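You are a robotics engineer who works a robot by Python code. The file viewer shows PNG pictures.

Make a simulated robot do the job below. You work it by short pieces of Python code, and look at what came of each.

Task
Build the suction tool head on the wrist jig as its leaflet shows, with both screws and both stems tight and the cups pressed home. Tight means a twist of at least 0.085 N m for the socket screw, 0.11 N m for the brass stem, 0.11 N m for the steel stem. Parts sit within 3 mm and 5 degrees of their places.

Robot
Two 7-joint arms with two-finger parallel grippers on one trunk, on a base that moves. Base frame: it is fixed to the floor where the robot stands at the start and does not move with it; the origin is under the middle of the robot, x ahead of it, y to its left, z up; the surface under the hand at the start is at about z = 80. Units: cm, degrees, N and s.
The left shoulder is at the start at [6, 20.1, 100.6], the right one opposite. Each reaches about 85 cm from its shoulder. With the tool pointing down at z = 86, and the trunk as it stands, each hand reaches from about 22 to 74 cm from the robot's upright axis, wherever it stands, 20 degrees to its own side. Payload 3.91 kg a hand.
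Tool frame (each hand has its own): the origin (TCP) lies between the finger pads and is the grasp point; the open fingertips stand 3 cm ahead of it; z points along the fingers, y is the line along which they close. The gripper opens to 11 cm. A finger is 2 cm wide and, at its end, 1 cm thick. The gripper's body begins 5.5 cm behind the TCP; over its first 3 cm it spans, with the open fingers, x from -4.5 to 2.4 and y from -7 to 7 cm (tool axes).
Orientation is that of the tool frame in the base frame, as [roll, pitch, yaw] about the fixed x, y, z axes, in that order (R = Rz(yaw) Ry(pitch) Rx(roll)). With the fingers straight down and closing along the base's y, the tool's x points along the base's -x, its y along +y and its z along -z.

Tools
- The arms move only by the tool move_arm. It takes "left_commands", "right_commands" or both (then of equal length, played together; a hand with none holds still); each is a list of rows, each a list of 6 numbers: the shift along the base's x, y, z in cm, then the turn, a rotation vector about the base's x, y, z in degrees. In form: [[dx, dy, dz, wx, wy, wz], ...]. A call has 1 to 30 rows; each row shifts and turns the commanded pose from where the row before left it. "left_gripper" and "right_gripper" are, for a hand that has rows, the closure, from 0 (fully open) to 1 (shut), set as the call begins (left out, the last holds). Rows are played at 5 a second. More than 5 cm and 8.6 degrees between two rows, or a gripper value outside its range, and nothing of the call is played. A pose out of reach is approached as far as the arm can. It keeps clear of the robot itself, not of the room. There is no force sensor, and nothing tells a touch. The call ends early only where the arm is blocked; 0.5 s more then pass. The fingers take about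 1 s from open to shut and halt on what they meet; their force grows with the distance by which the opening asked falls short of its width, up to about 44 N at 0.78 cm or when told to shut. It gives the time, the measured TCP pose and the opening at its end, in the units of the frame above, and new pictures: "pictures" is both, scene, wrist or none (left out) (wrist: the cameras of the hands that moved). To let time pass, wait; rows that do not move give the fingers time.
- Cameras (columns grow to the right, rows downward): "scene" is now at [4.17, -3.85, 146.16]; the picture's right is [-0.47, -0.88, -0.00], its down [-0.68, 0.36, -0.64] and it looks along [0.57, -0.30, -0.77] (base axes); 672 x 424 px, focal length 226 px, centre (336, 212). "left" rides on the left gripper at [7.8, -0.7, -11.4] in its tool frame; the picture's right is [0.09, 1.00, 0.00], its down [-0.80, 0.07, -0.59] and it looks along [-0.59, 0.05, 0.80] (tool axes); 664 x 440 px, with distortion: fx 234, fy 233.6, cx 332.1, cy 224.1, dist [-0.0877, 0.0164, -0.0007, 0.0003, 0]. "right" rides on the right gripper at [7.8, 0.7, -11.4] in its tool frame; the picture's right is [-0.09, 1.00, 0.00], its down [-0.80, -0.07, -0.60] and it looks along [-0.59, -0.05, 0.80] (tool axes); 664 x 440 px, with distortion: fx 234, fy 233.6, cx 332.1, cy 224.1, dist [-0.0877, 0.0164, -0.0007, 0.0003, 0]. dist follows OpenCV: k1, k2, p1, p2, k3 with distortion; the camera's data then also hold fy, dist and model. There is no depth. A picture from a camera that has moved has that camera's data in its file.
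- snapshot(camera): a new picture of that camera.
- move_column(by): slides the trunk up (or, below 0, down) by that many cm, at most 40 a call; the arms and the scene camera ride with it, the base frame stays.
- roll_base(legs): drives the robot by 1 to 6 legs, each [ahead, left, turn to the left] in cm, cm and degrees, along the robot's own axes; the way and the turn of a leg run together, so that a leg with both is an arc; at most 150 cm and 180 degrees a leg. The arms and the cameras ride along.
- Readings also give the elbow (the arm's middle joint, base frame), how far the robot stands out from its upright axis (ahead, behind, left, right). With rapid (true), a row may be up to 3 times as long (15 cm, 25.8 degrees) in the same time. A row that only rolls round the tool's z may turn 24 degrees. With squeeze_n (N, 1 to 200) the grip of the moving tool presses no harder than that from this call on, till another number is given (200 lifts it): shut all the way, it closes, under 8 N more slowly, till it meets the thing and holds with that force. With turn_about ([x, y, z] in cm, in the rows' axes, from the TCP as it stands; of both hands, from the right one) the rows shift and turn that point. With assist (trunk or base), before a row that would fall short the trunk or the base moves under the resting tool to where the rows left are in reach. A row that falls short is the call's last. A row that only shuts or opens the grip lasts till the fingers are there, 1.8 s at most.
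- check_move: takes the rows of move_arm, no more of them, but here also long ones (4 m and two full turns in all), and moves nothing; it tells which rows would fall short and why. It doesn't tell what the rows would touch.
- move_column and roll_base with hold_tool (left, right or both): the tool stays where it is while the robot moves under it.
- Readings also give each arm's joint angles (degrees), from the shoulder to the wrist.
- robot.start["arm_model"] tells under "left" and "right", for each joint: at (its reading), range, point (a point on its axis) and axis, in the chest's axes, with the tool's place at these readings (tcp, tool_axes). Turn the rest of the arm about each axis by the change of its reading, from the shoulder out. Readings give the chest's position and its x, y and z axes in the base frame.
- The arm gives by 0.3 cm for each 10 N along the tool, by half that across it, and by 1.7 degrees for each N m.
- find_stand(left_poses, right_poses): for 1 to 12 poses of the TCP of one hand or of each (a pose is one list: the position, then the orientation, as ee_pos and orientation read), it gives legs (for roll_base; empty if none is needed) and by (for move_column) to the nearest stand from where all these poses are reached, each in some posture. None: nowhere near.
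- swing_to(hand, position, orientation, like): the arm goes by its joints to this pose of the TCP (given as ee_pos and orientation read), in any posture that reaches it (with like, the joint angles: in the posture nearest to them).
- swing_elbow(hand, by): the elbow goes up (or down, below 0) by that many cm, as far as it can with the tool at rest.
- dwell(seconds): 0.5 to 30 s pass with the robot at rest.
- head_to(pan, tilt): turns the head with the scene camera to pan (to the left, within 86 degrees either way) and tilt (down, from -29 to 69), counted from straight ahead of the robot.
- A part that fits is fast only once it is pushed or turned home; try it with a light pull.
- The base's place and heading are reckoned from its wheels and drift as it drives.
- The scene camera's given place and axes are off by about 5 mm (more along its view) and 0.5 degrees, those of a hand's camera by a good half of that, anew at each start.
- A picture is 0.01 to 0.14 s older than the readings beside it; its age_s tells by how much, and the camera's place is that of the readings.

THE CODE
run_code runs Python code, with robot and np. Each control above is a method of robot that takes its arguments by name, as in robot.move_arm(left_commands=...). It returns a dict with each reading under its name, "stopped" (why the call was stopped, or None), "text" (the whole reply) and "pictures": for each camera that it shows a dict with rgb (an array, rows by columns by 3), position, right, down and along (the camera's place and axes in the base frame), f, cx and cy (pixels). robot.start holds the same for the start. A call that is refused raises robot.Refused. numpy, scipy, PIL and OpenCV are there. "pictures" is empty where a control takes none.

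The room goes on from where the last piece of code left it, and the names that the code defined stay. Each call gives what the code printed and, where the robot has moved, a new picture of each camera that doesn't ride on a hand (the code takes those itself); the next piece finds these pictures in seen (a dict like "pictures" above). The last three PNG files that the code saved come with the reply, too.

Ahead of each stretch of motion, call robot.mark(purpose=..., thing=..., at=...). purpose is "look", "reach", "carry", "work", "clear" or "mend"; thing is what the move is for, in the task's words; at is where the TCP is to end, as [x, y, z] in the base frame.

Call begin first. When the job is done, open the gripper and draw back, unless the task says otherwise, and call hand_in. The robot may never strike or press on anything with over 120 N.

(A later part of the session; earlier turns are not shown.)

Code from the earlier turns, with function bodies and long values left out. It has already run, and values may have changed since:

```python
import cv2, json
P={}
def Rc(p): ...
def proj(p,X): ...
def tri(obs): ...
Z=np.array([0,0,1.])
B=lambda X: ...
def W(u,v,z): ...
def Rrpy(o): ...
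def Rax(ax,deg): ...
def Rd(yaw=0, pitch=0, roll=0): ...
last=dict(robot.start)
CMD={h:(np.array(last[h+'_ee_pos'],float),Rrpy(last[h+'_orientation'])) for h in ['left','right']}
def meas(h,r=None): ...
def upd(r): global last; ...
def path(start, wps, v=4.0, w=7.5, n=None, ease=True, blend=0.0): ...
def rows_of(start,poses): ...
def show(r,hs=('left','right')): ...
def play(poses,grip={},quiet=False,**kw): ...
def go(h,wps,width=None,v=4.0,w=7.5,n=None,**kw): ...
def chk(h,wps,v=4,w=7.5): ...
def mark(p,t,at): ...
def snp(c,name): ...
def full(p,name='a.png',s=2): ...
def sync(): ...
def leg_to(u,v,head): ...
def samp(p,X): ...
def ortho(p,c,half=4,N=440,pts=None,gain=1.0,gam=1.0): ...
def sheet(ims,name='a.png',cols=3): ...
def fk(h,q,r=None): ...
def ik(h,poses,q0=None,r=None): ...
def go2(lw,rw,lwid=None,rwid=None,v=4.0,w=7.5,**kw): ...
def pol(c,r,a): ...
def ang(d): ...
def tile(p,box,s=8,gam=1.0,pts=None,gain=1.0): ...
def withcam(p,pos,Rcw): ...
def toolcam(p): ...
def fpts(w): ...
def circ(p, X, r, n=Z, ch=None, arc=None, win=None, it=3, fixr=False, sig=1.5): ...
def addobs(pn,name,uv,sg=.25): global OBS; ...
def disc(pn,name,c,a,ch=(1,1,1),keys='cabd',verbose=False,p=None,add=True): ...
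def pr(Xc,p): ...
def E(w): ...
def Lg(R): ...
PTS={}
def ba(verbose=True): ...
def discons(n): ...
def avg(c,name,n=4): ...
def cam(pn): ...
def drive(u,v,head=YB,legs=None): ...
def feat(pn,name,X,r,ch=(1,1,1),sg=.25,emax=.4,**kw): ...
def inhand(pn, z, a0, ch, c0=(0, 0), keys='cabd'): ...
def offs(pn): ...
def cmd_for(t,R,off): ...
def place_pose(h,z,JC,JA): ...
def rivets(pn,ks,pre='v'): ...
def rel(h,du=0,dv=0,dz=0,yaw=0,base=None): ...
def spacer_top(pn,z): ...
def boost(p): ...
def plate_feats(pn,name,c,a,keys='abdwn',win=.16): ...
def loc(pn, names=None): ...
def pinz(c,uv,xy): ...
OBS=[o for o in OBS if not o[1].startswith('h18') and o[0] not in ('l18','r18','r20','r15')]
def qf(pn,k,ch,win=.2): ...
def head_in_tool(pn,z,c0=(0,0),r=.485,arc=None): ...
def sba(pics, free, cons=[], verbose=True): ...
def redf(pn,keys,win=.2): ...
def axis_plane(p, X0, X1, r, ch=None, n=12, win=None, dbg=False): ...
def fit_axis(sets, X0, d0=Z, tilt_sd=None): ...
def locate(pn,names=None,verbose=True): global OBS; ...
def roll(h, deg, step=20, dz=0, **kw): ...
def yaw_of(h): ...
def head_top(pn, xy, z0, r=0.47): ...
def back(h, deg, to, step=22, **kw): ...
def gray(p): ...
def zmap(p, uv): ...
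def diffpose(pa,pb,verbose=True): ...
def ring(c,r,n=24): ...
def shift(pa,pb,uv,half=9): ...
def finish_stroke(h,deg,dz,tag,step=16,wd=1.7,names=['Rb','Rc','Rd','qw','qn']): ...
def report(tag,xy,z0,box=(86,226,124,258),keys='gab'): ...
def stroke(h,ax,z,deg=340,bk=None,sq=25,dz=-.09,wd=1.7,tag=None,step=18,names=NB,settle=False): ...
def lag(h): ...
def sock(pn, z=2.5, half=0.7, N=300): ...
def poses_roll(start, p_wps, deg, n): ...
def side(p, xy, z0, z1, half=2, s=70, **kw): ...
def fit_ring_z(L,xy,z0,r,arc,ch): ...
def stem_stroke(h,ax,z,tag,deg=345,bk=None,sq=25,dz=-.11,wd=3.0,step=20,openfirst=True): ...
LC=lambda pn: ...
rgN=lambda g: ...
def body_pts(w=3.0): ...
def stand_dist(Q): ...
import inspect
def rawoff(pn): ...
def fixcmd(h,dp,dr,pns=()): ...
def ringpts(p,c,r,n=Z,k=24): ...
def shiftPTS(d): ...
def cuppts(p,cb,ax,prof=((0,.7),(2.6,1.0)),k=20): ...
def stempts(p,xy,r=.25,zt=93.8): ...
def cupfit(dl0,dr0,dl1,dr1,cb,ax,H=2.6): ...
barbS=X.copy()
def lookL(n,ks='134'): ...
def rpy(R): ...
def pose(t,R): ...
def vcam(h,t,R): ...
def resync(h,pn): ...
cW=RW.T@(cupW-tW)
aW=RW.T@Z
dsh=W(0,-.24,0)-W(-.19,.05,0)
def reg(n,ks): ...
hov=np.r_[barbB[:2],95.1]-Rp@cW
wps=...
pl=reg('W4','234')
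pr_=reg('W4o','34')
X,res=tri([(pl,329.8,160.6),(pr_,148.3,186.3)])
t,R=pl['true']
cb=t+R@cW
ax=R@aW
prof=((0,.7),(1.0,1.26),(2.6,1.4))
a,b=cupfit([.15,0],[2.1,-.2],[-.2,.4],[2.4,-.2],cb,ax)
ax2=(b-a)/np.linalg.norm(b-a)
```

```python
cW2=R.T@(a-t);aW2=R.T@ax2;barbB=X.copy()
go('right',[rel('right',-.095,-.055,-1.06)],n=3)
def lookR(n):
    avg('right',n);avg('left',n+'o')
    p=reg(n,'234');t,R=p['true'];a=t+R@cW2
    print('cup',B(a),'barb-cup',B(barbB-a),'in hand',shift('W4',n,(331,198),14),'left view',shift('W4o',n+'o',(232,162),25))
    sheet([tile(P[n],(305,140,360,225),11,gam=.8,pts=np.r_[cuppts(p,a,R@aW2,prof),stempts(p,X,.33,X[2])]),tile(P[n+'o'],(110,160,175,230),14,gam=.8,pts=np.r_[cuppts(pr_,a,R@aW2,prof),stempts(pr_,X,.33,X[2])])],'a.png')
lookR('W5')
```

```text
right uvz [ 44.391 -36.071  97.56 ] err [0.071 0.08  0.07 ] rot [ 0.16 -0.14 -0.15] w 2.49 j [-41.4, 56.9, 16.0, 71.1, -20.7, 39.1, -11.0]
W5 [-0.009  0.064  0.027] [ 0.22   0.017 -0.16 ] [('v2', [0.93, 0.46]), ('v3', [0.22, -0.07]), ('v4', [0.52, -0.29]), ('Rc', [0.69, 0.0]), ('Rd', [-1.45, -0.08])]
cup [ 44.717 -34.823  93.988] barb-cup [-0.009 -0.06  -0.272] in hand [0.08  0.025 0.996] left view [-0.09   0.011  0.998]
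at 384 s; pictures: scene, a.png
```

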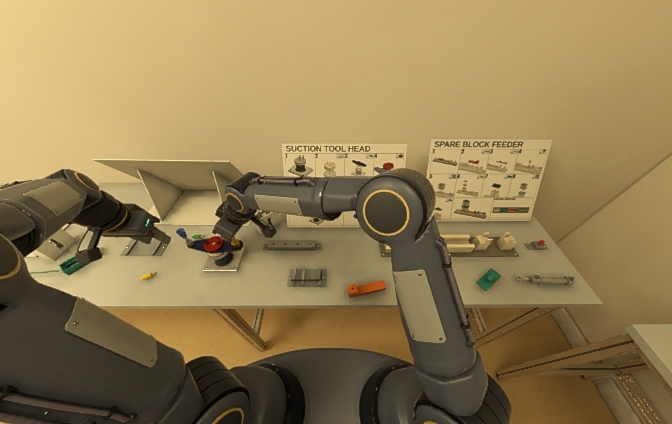

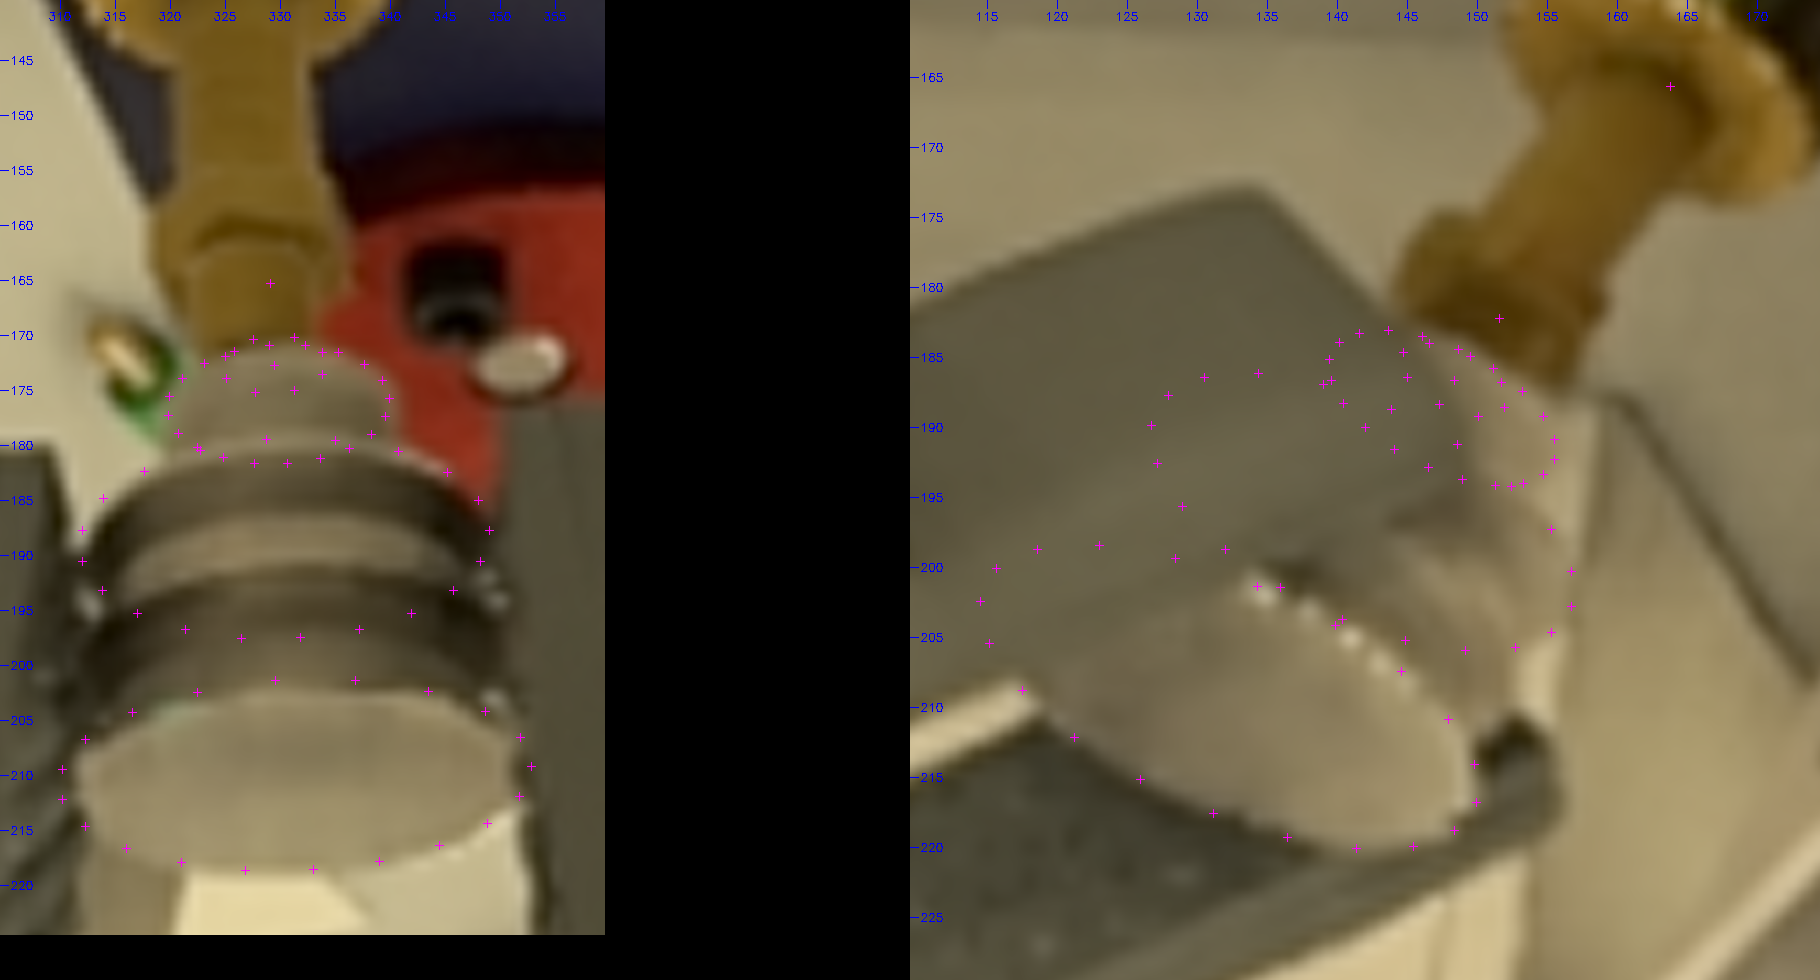

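```python
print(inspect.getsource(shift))
def prof_x(p,y0,y1,x0,x1,w):
    xs=np.arange(x0,x1,.1,dtype=np.float32);src=p['f32'].astype(np.float32)
    out=[]
    for y in np.arange(y0,y1+.1,1.0):
        I=cv2.remap(src,xs[None],np.full((1,len(xs)),y,np.float32),cv2.INTER_CUBIC)[0]@np.array(w,float)
        out.append(I)
    return xs,np.mean(out,0)
import matplotlib;matplotlib.use('Agg')
```

```text
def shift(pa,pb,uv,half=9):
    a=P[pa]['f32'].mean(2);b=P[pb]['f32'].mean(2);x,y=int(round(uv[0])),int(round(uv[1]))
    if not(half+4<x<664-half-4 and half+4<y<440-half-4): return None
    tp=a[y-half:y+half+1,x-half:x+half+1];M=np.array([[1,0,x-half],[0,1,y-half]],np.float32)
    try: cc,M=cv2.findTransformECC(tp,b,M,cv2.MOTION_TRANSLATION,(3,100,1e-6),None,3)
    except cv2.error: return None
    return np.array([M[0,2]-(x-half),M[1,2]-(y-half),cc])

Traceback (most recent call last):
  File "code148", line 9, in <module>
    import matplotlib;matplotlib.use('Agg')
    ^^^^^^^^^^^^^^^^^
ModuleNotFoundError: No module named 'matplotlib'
at 384 s; pictures: none, as the robot has not moved
```

```python
sheet([tile(P['W4'],(314,140,346,185),20,gam=.9,gain=1.3),tile(P['W5'],(314,140,346,185),20,gam=.9,gain=1.3)],'a.png')
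OBS=[o for o in OBS if not(o[0]=='W5' and o[1]=='Rd')]
p=loc('W5');t5,R5=p['true'];a5=t5+R5@cW2
print([(o[1],np.round(proj(p,PTS[o[1]])[0]-o[2:4],2).tolist()) for o in OBS if o[0]=='W5'])
print('cup',B(a5),'barb-cup',B(barbB-a5))
print(proj(p,[a5,a5-Z*.5,a5-Z*1,a5-Z*2.2]))
```

```text
[('v2', [0.39, 0.29]), ('v3', [-0.17, -0.03]), ('v4', [0.04, -0.4]), ('Rc', [-0.0, 0.04])]
cup [ 44.657 -34.767  93.976] barb-cup [ 0.051 -0.115 -0.26 ]
[[329.854 176.491]
 [329.539 170.393]
 [329.232 164.441]
 [328.526 150.733]]
at 384 s; pictures: a.png
```

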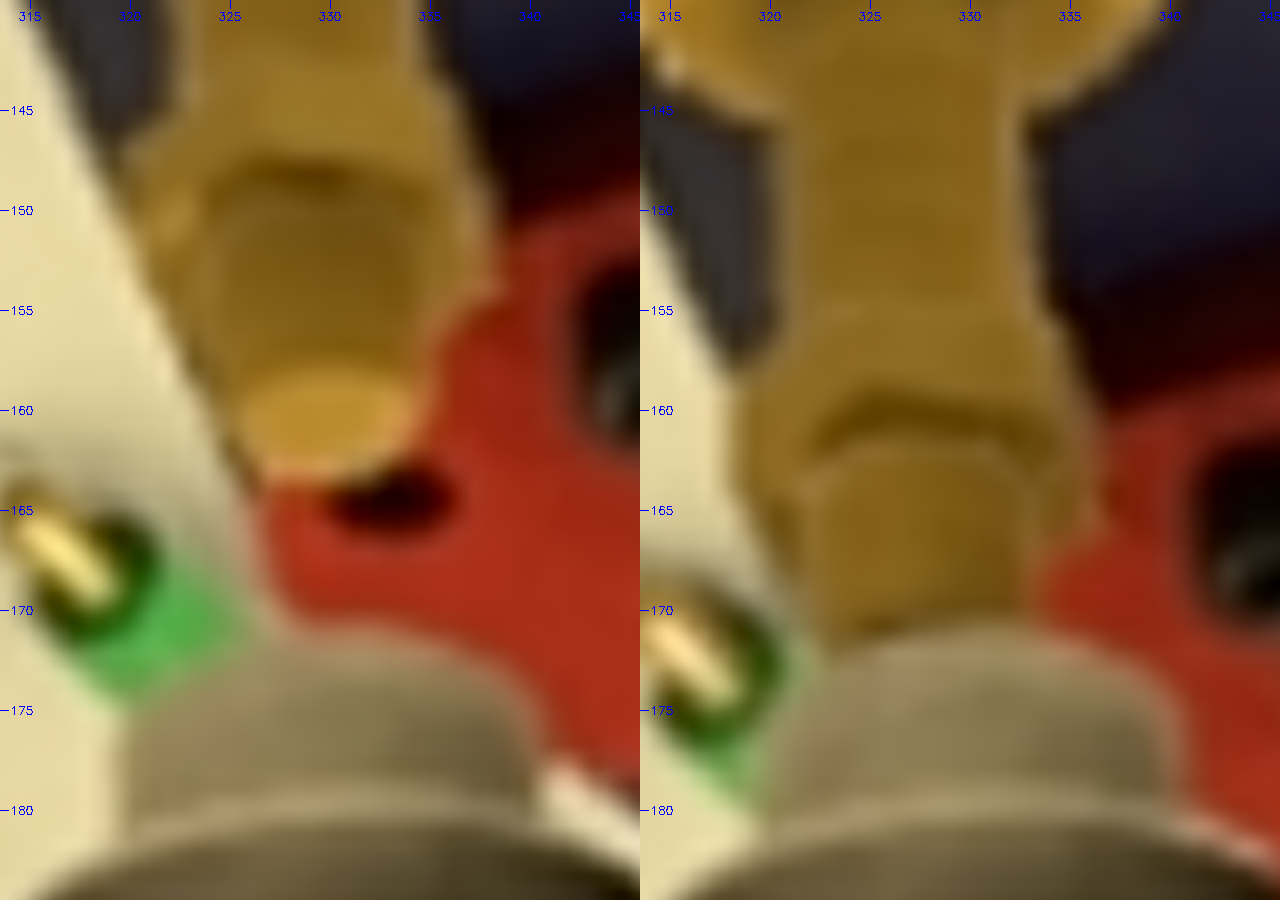

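```python
mark('work','white cup',CMD['right'][0]-Z*1.2)
c=CMD['right']
play({'right':[rel('right',.07,-.105,z,base=c) for z in(-.03,-.12,-.28,-.46,-.64,-.8)]})
lookR('W6')
```

```text
right uvz [ 44.498 -36.329  96.68 ] err [ 0.108 -0.073 -0.01 ] rot [ 0.14 -0.22 -0.21] w 2.49 j [-41.1, 57.3, 15.8, 71.9, -20.8, 37.9, -11.1]
W6 [ 0.023  0.04  -0.05 ] [ 0.24  0.04 -0.19] [('v2', [0.98, 0.71]), ('v3', [0.47, -0.03]), ('v4', [0.67, 0.15]), ('Rc', [1.11, 0.42]), ('Rd', [-2.09, -0.86])]
cup [ 44.818 -34.95   93.112] barb-cup [-0.111  0.068  0.604] in hand [0.164 0.098 0.993] left view [-0.     0.055  0.998]
at 385 s; pictures: scene, a.png
```

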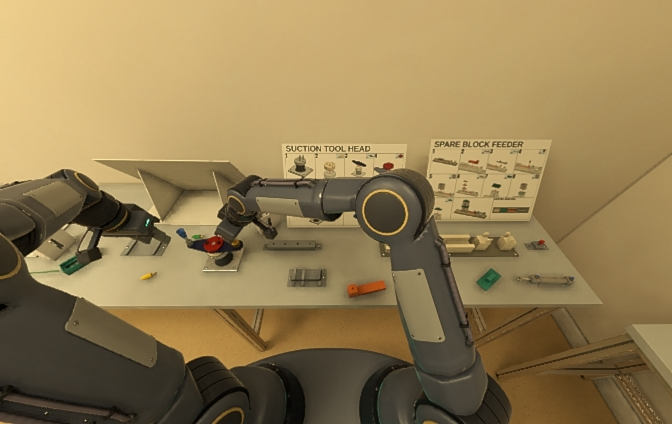

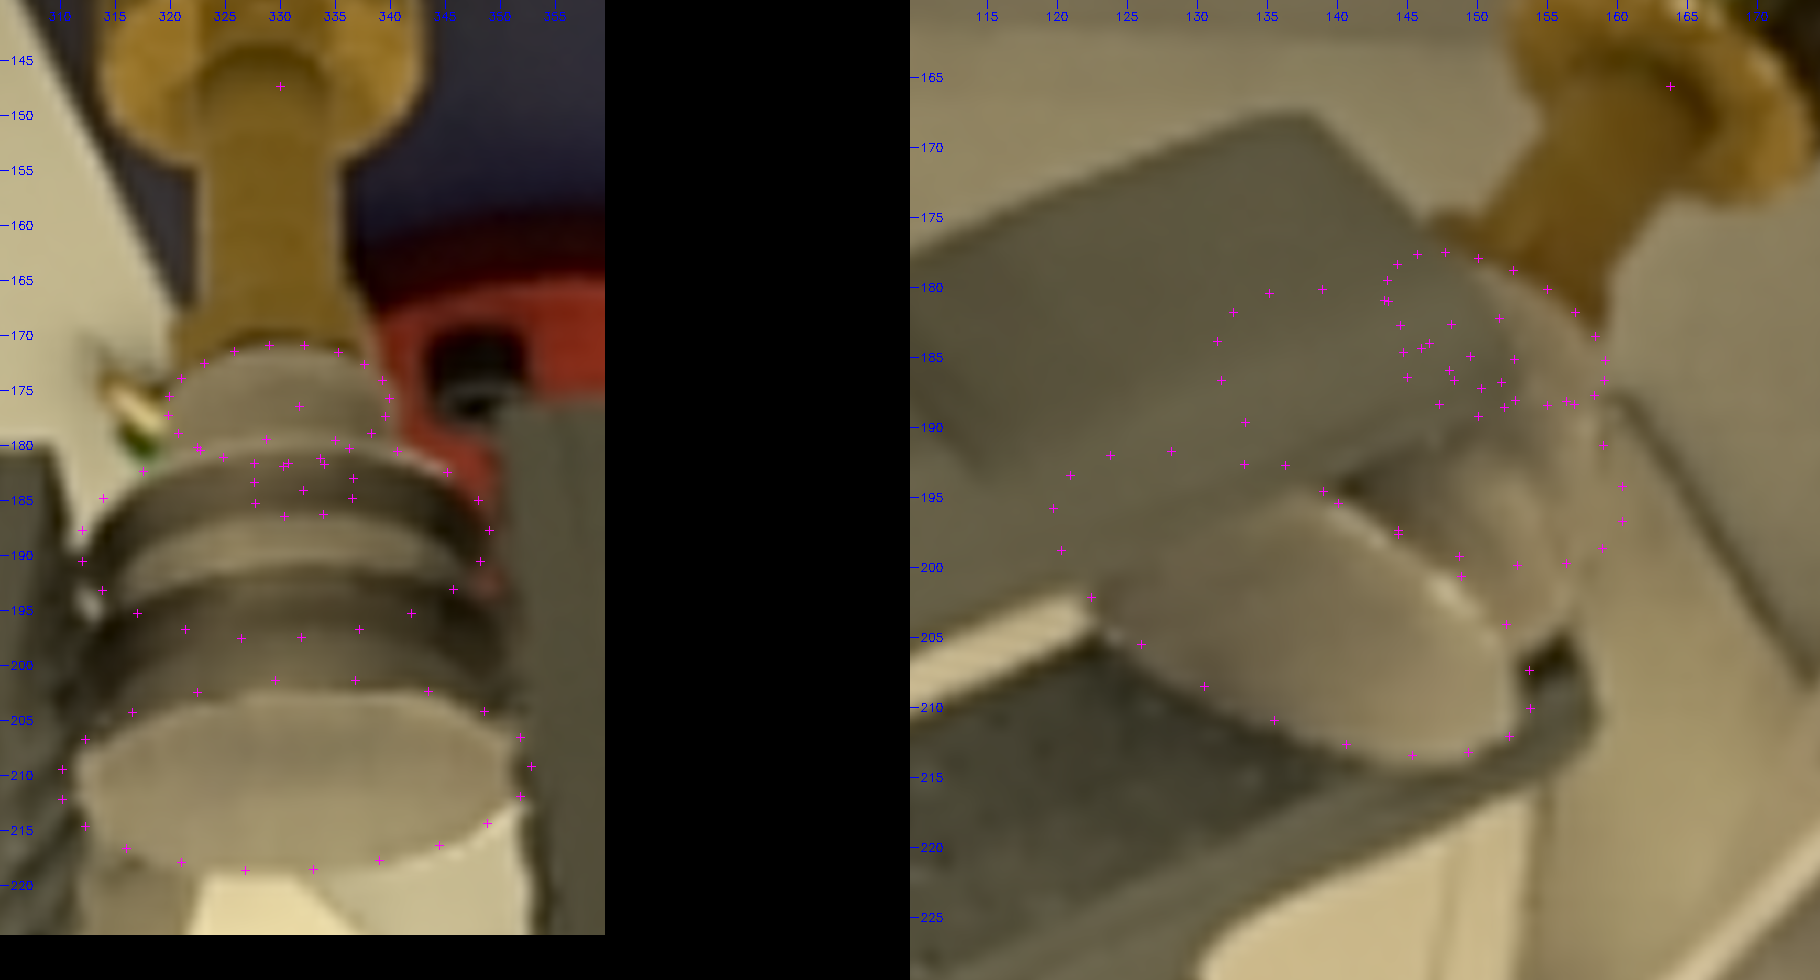

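```python
go('right',[rel('right',0,0,-.88)],n=6,width=0,squeeze_n=38)
def look2(n,ref='W6'):
    avg('right',n);avg('left',n+'o')
    print('in hand',shift('W4',n,(331,198),14),'stem in right view',shift(ref,n,(328,150),12),'cup in left view',shift(ref+'o',n+'o',(146,205),9),'bg',shift(ref+'o',n+'o',(232,162),25))
    sheet([tile(P[n],(305,140,360,225),11,gam=.8),tile(P[n+'o'],(110,160,175,230),14,gam=.8)],'a.png')
look2('W7')
print('px per cm down',proj(pr_,barbB+Z*1)-proj(pr_,barbB+Z*2))
```

```text
right uvz [ 44.339 -36.363  96.63 ] err [-0.051 -0.107  0.82 ] rot [ 0.23 -0.25 -0.21] w 2.48 j [-41.0, 57.5, 15.7, 71.9, -20.9, 37.5, -11.1]
in hand [0.133 0.081 0.994] stem in right view [0.406 1.531 0.98 ] cup in left view [ 1.284 -1.22   0.937] bg [0.54  0.235 0.995]
px per cm down [[ 5.752 -8.01 ]]
at 386 s; pictures: scene, a.png
```

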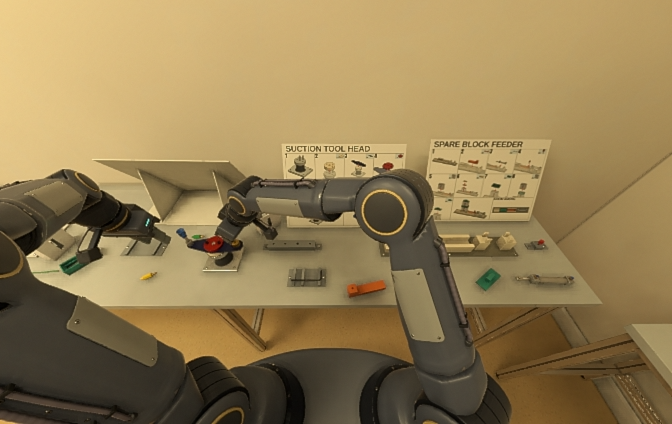

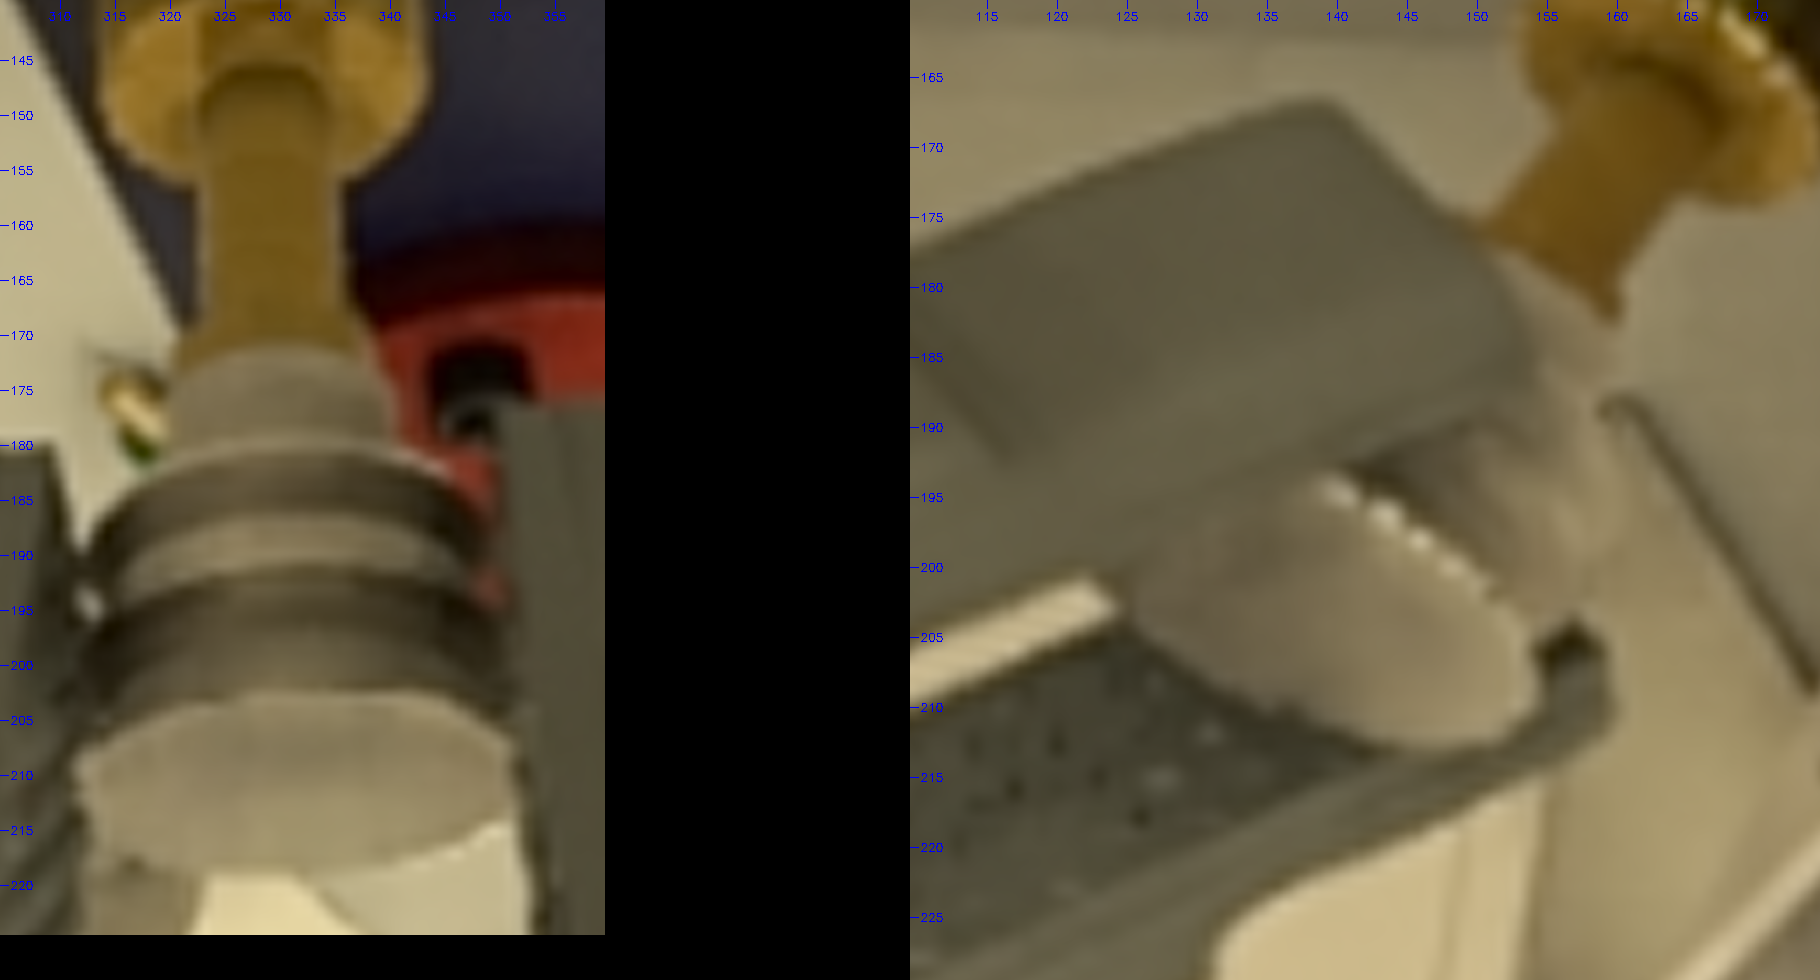

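```python
go('right',[rel('right',0,0,.94)],n=5)
look2('W8')
```

```text
right uvz [ 44.354 -36.346  96.66 ] err [-0.036 -0.09  -0.09 ] rot [-0.1   0.03 -0.1 ] w 2.48 j [-41.2, 57.5, 15.7, 71.7, -20.8, 38.3, -11.1]
in hand [0.156 0.085 0.992] stem in right view [0.324 1.774 0.986] cup in left view [ 0.592 -1.194  0.933] bg [-0.053 -0.079  0.997]
at 388 s; pictures: scene, a.png
```

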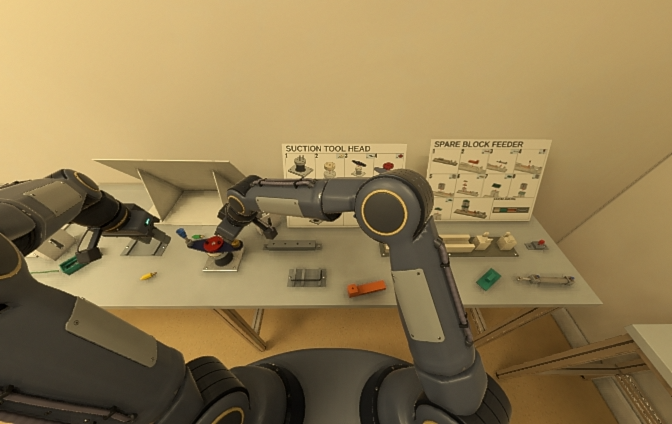

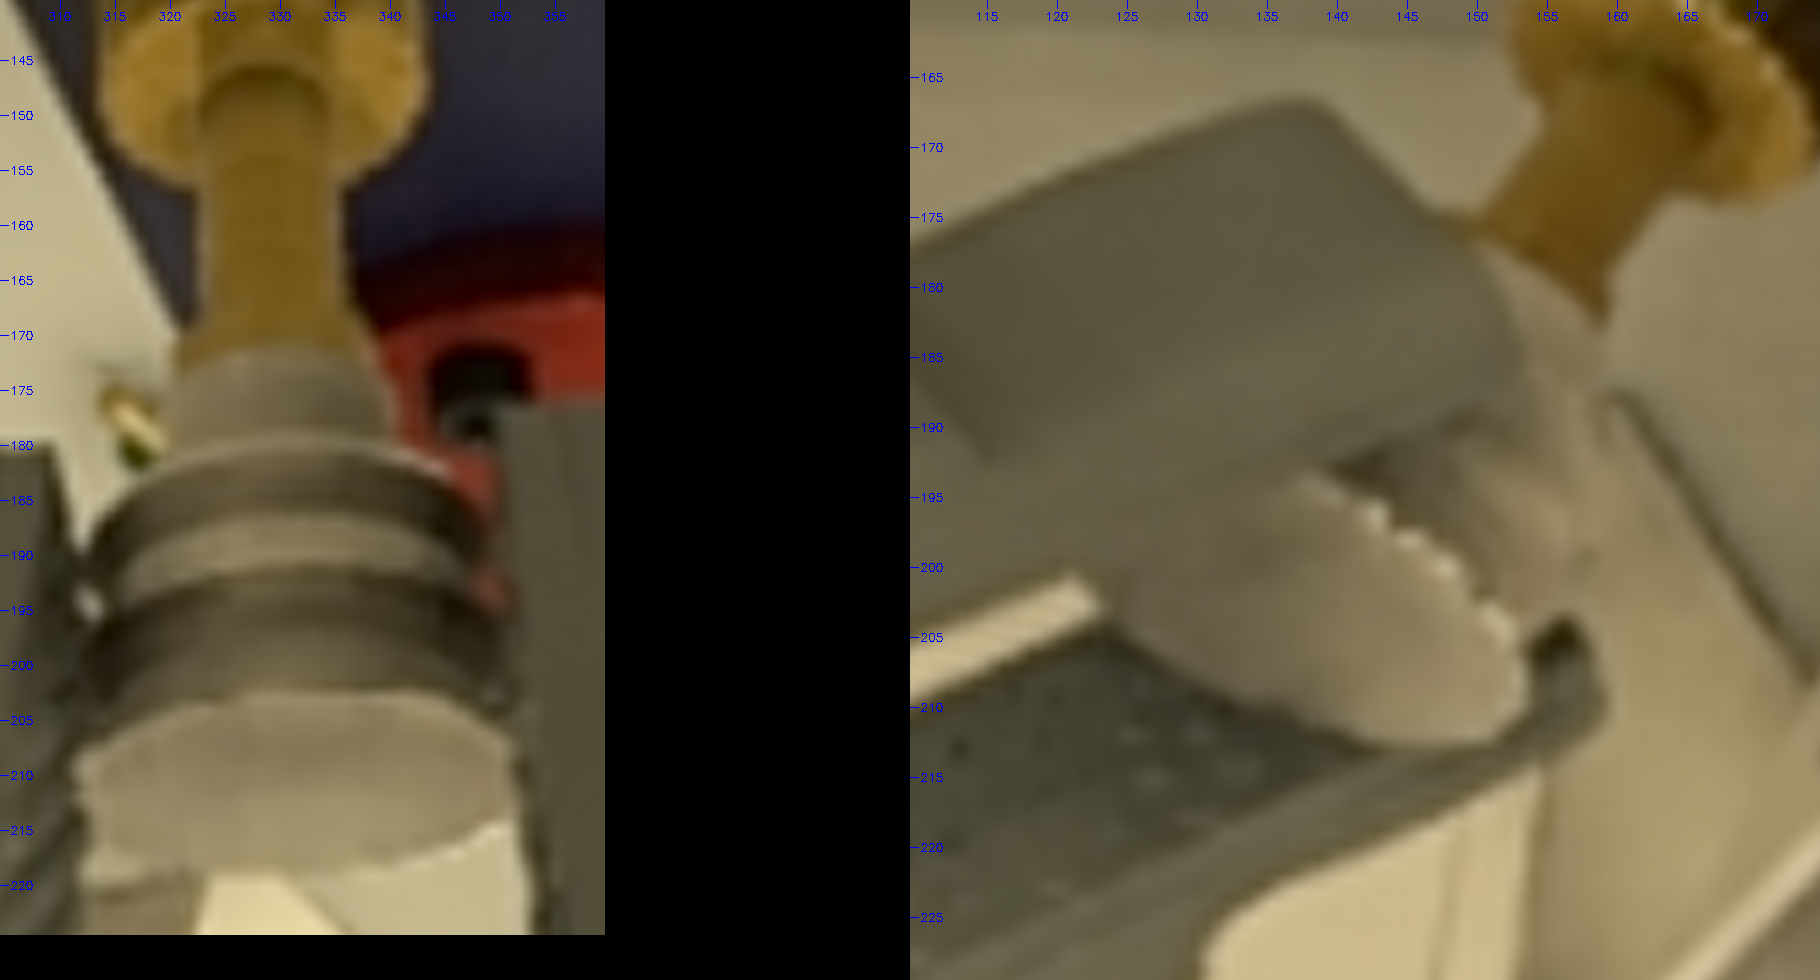

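```python
fR=(W(37,-51,104),Rd(30,18));fL=(W(36,-7,104),Rd(-5,15))
mark('clear','white cup',fR[0])
go('right',[rel('right',0,0,-.14)],n=4,width=5.2,quiet=True)
print(last['right_width'])
t,R=CMD['right']
go2([fL],[(t-R@[0,0,3.2]+Z*1.2,R),fR],v=3)
avg('right','F');avg('left','Fo');avg('scene','sF')
full(P['F'],'a.png');full(P['Fo'],'b.png');full(P['sF'],'c.png')
```

```text
5.21
left uvz [ 36.187  -7.099 104.02 ] err [ 0.187 -0.099  0.02 ] rot [-0.   0.  -0.1] w 4.03 j [0.2, 15.8, -64.3, 78.6, 19.5, 70.9, -70.6]
right uvz [ 37.046 -51.032 103.9  ] err [ 0.046 -0.032 -0.1  ] rot [ 0.12 -0.39  0.17] w 5.21 j [-58.0, 32.7, -2.5, 91.5, -21.1, 57.2, 34.2]
at 392 s; pictures: scene, a.png, b.png, c.png
```

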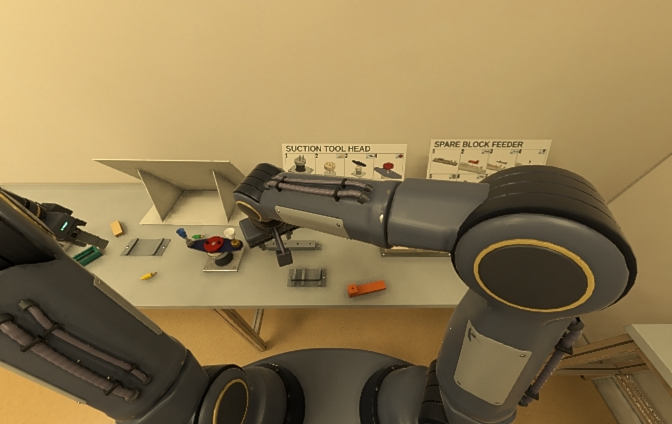

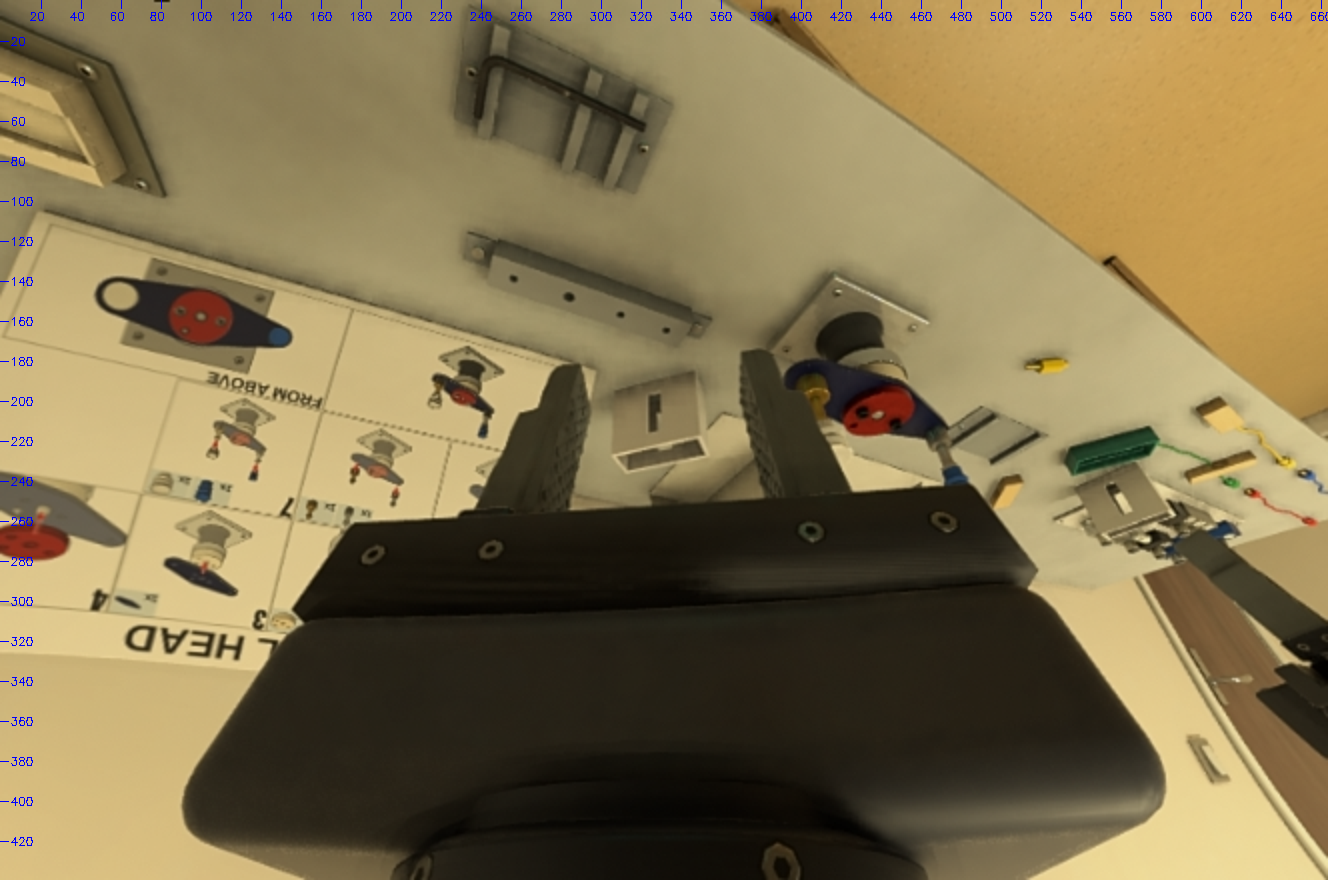

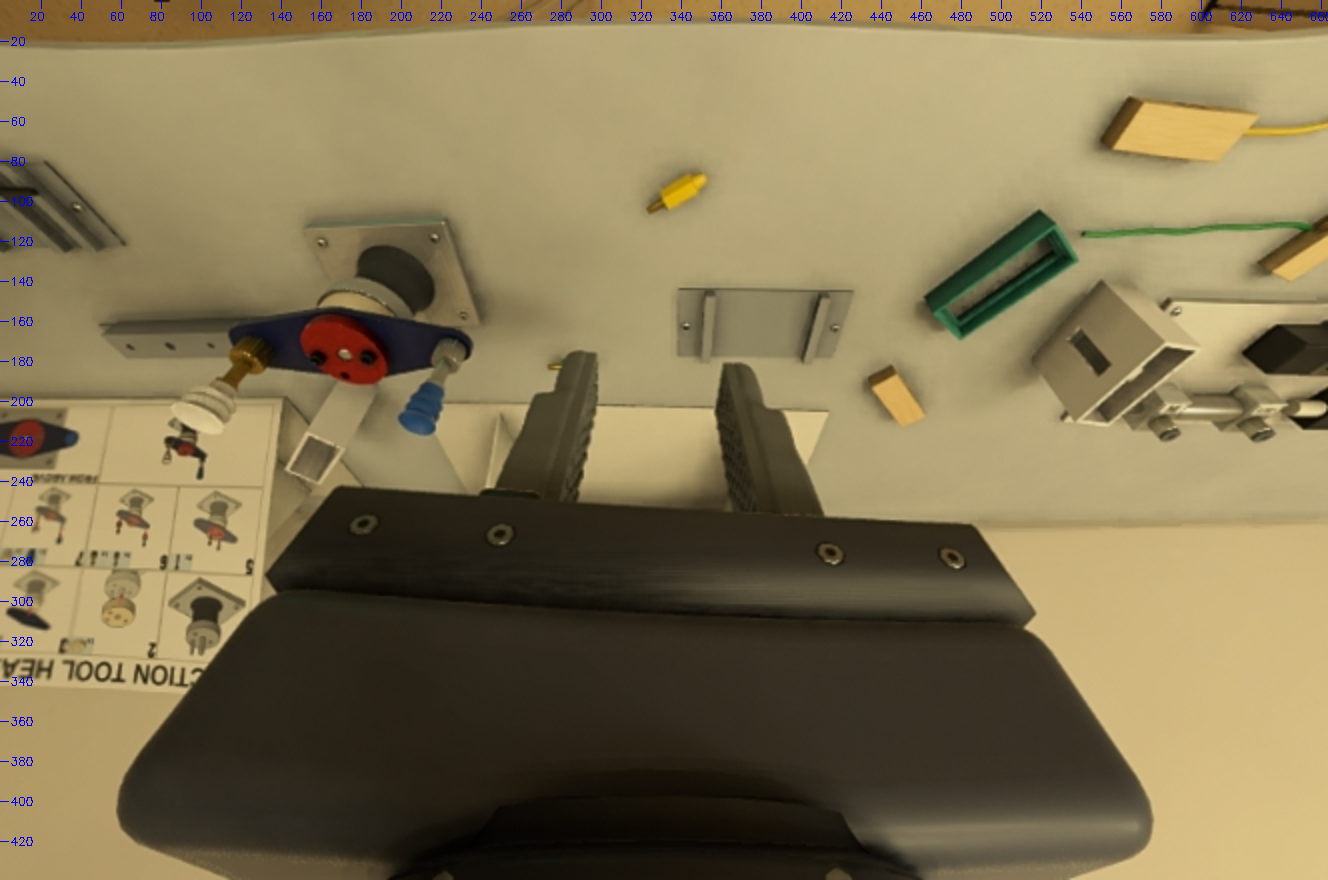

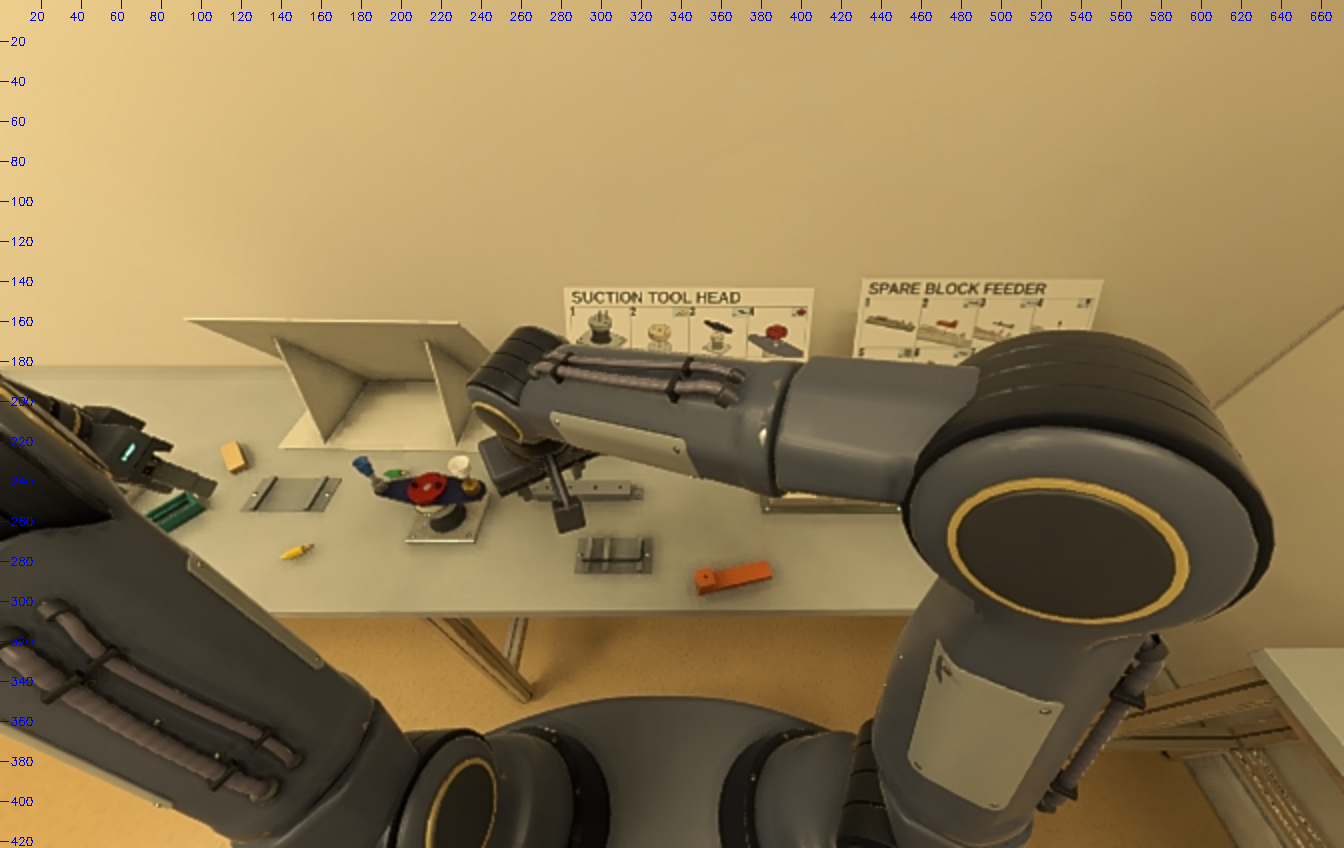

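```python
p=reg('Fo','134')
bS=barbS+dsh
for n,xy,r,ch in(('blue',bS,1.0,(1,1,-1)),('white',barbB,1.4,None)):
    for z in(95.7,):
        Xc,rc,e=circ(p,np.r_[xy[:2],z],r,ch=ch,fixr=True,win=.2);print(n,'lip centre minus stem axis',B(Xc-np.r_[xy[:2],z]),e)
rot=lambda a:np.ascontiguousarray(a[::-1,::-1])
sheet([side(p,bS,88,97.5,half=2.5,s=70),side(p,barbB,88,97.5,half=2.5,s=70),rot(tile(P['Fo'],(75,105,250,225),5,gam=.8))],'a.png')
sheet([rot(tile(P['F'],(35,120,260,240),7,gam=.9))],'b.png')
sheet([tile(P['s60'],(100,200,600,310),3,gam=.9),tile(P['sF'],(100,200,600,310),3,gam=.9)],'c.png',cols=1)
```

```text
Fo [ 0.018 -0.037 -0.062] [ 0.039  0.096 -0.04 ] [('v1', [0.16, -0.14]), ('v3', [-0.25, -0.17]), ('v4', [-0.5, -0.14]), ('Rc', [0.31, -0.08]), ('Rd', [0.07, 0.27])]
blue lip centre minus stem axis [ 0.014 -0.051  0.   ] 0.3223368220695672
white lip centre minus stem axis [-0.057 -0.033  0.   ] 0.3200759388004424
at 392 s; pictures: b.png, c.png
```

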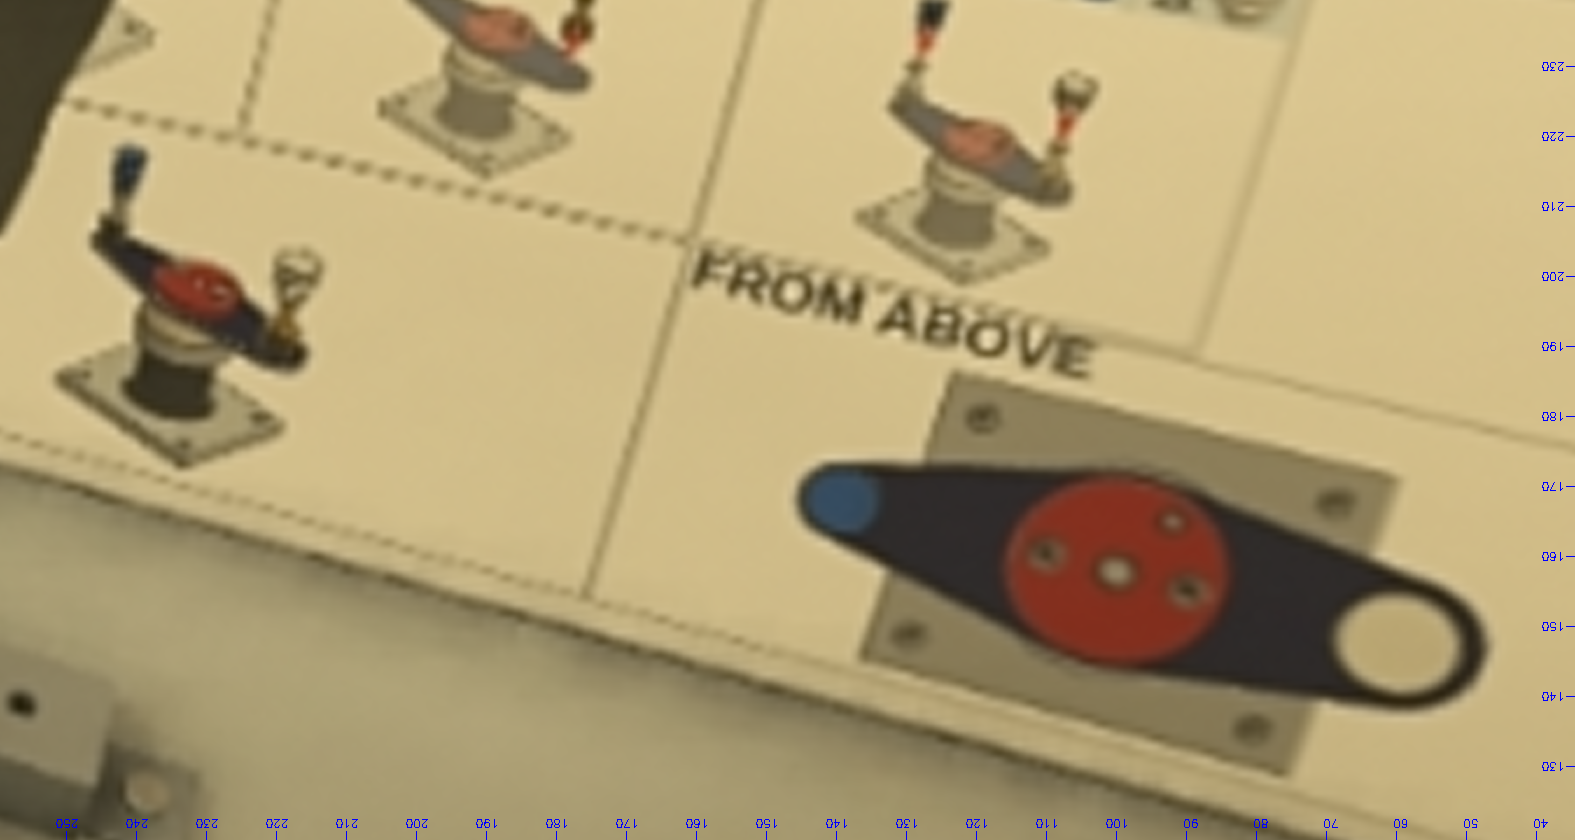

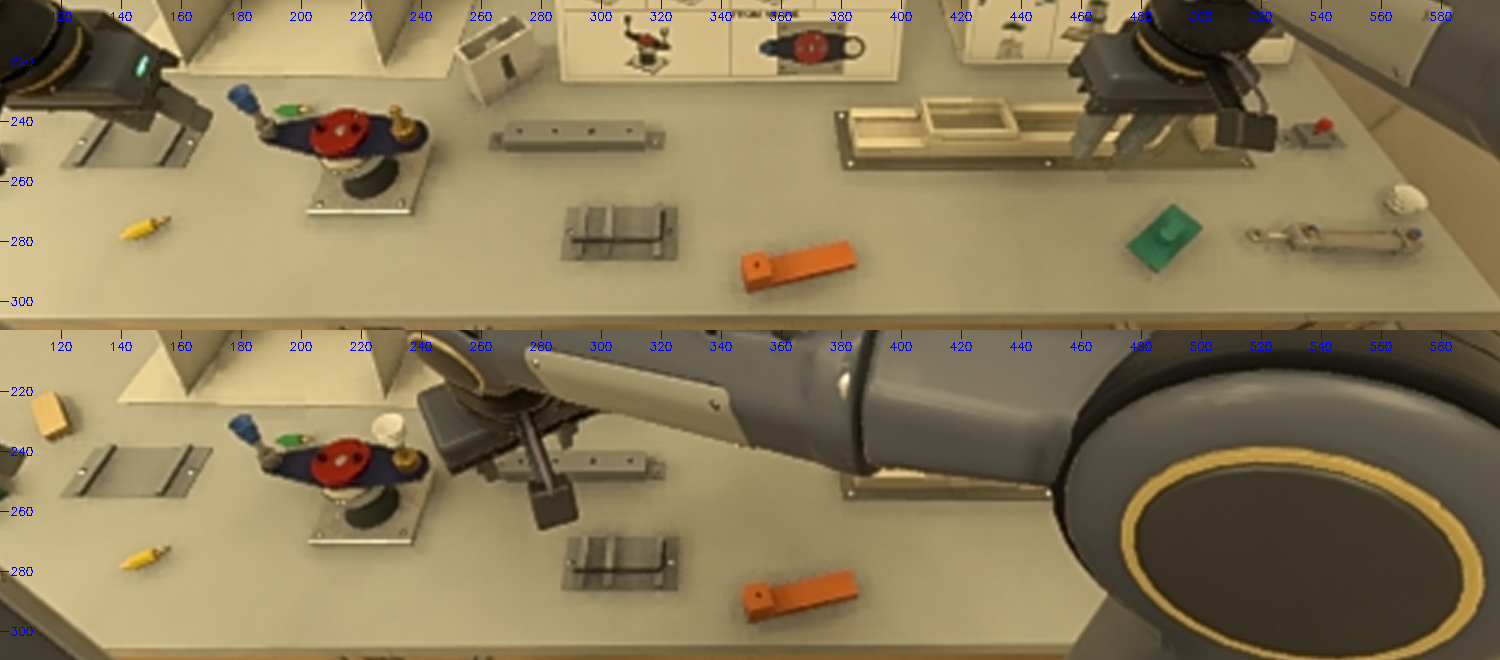

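```python
sheet([side(p,bS,88,97.5,half=2.2,s=70),side(p,barbB,88,97.5,half=2.2,s=70),rot(tile(P['Fo'],(75,105,250,225),5,gam=.8))[:, :875]][:2],'a.png')
sheet([rot(tile(P['Fo'],(75,105,250,225),8,gam=.8))],'b.png')
```

```text
at 392 s; pictures: a.png, b.png
```

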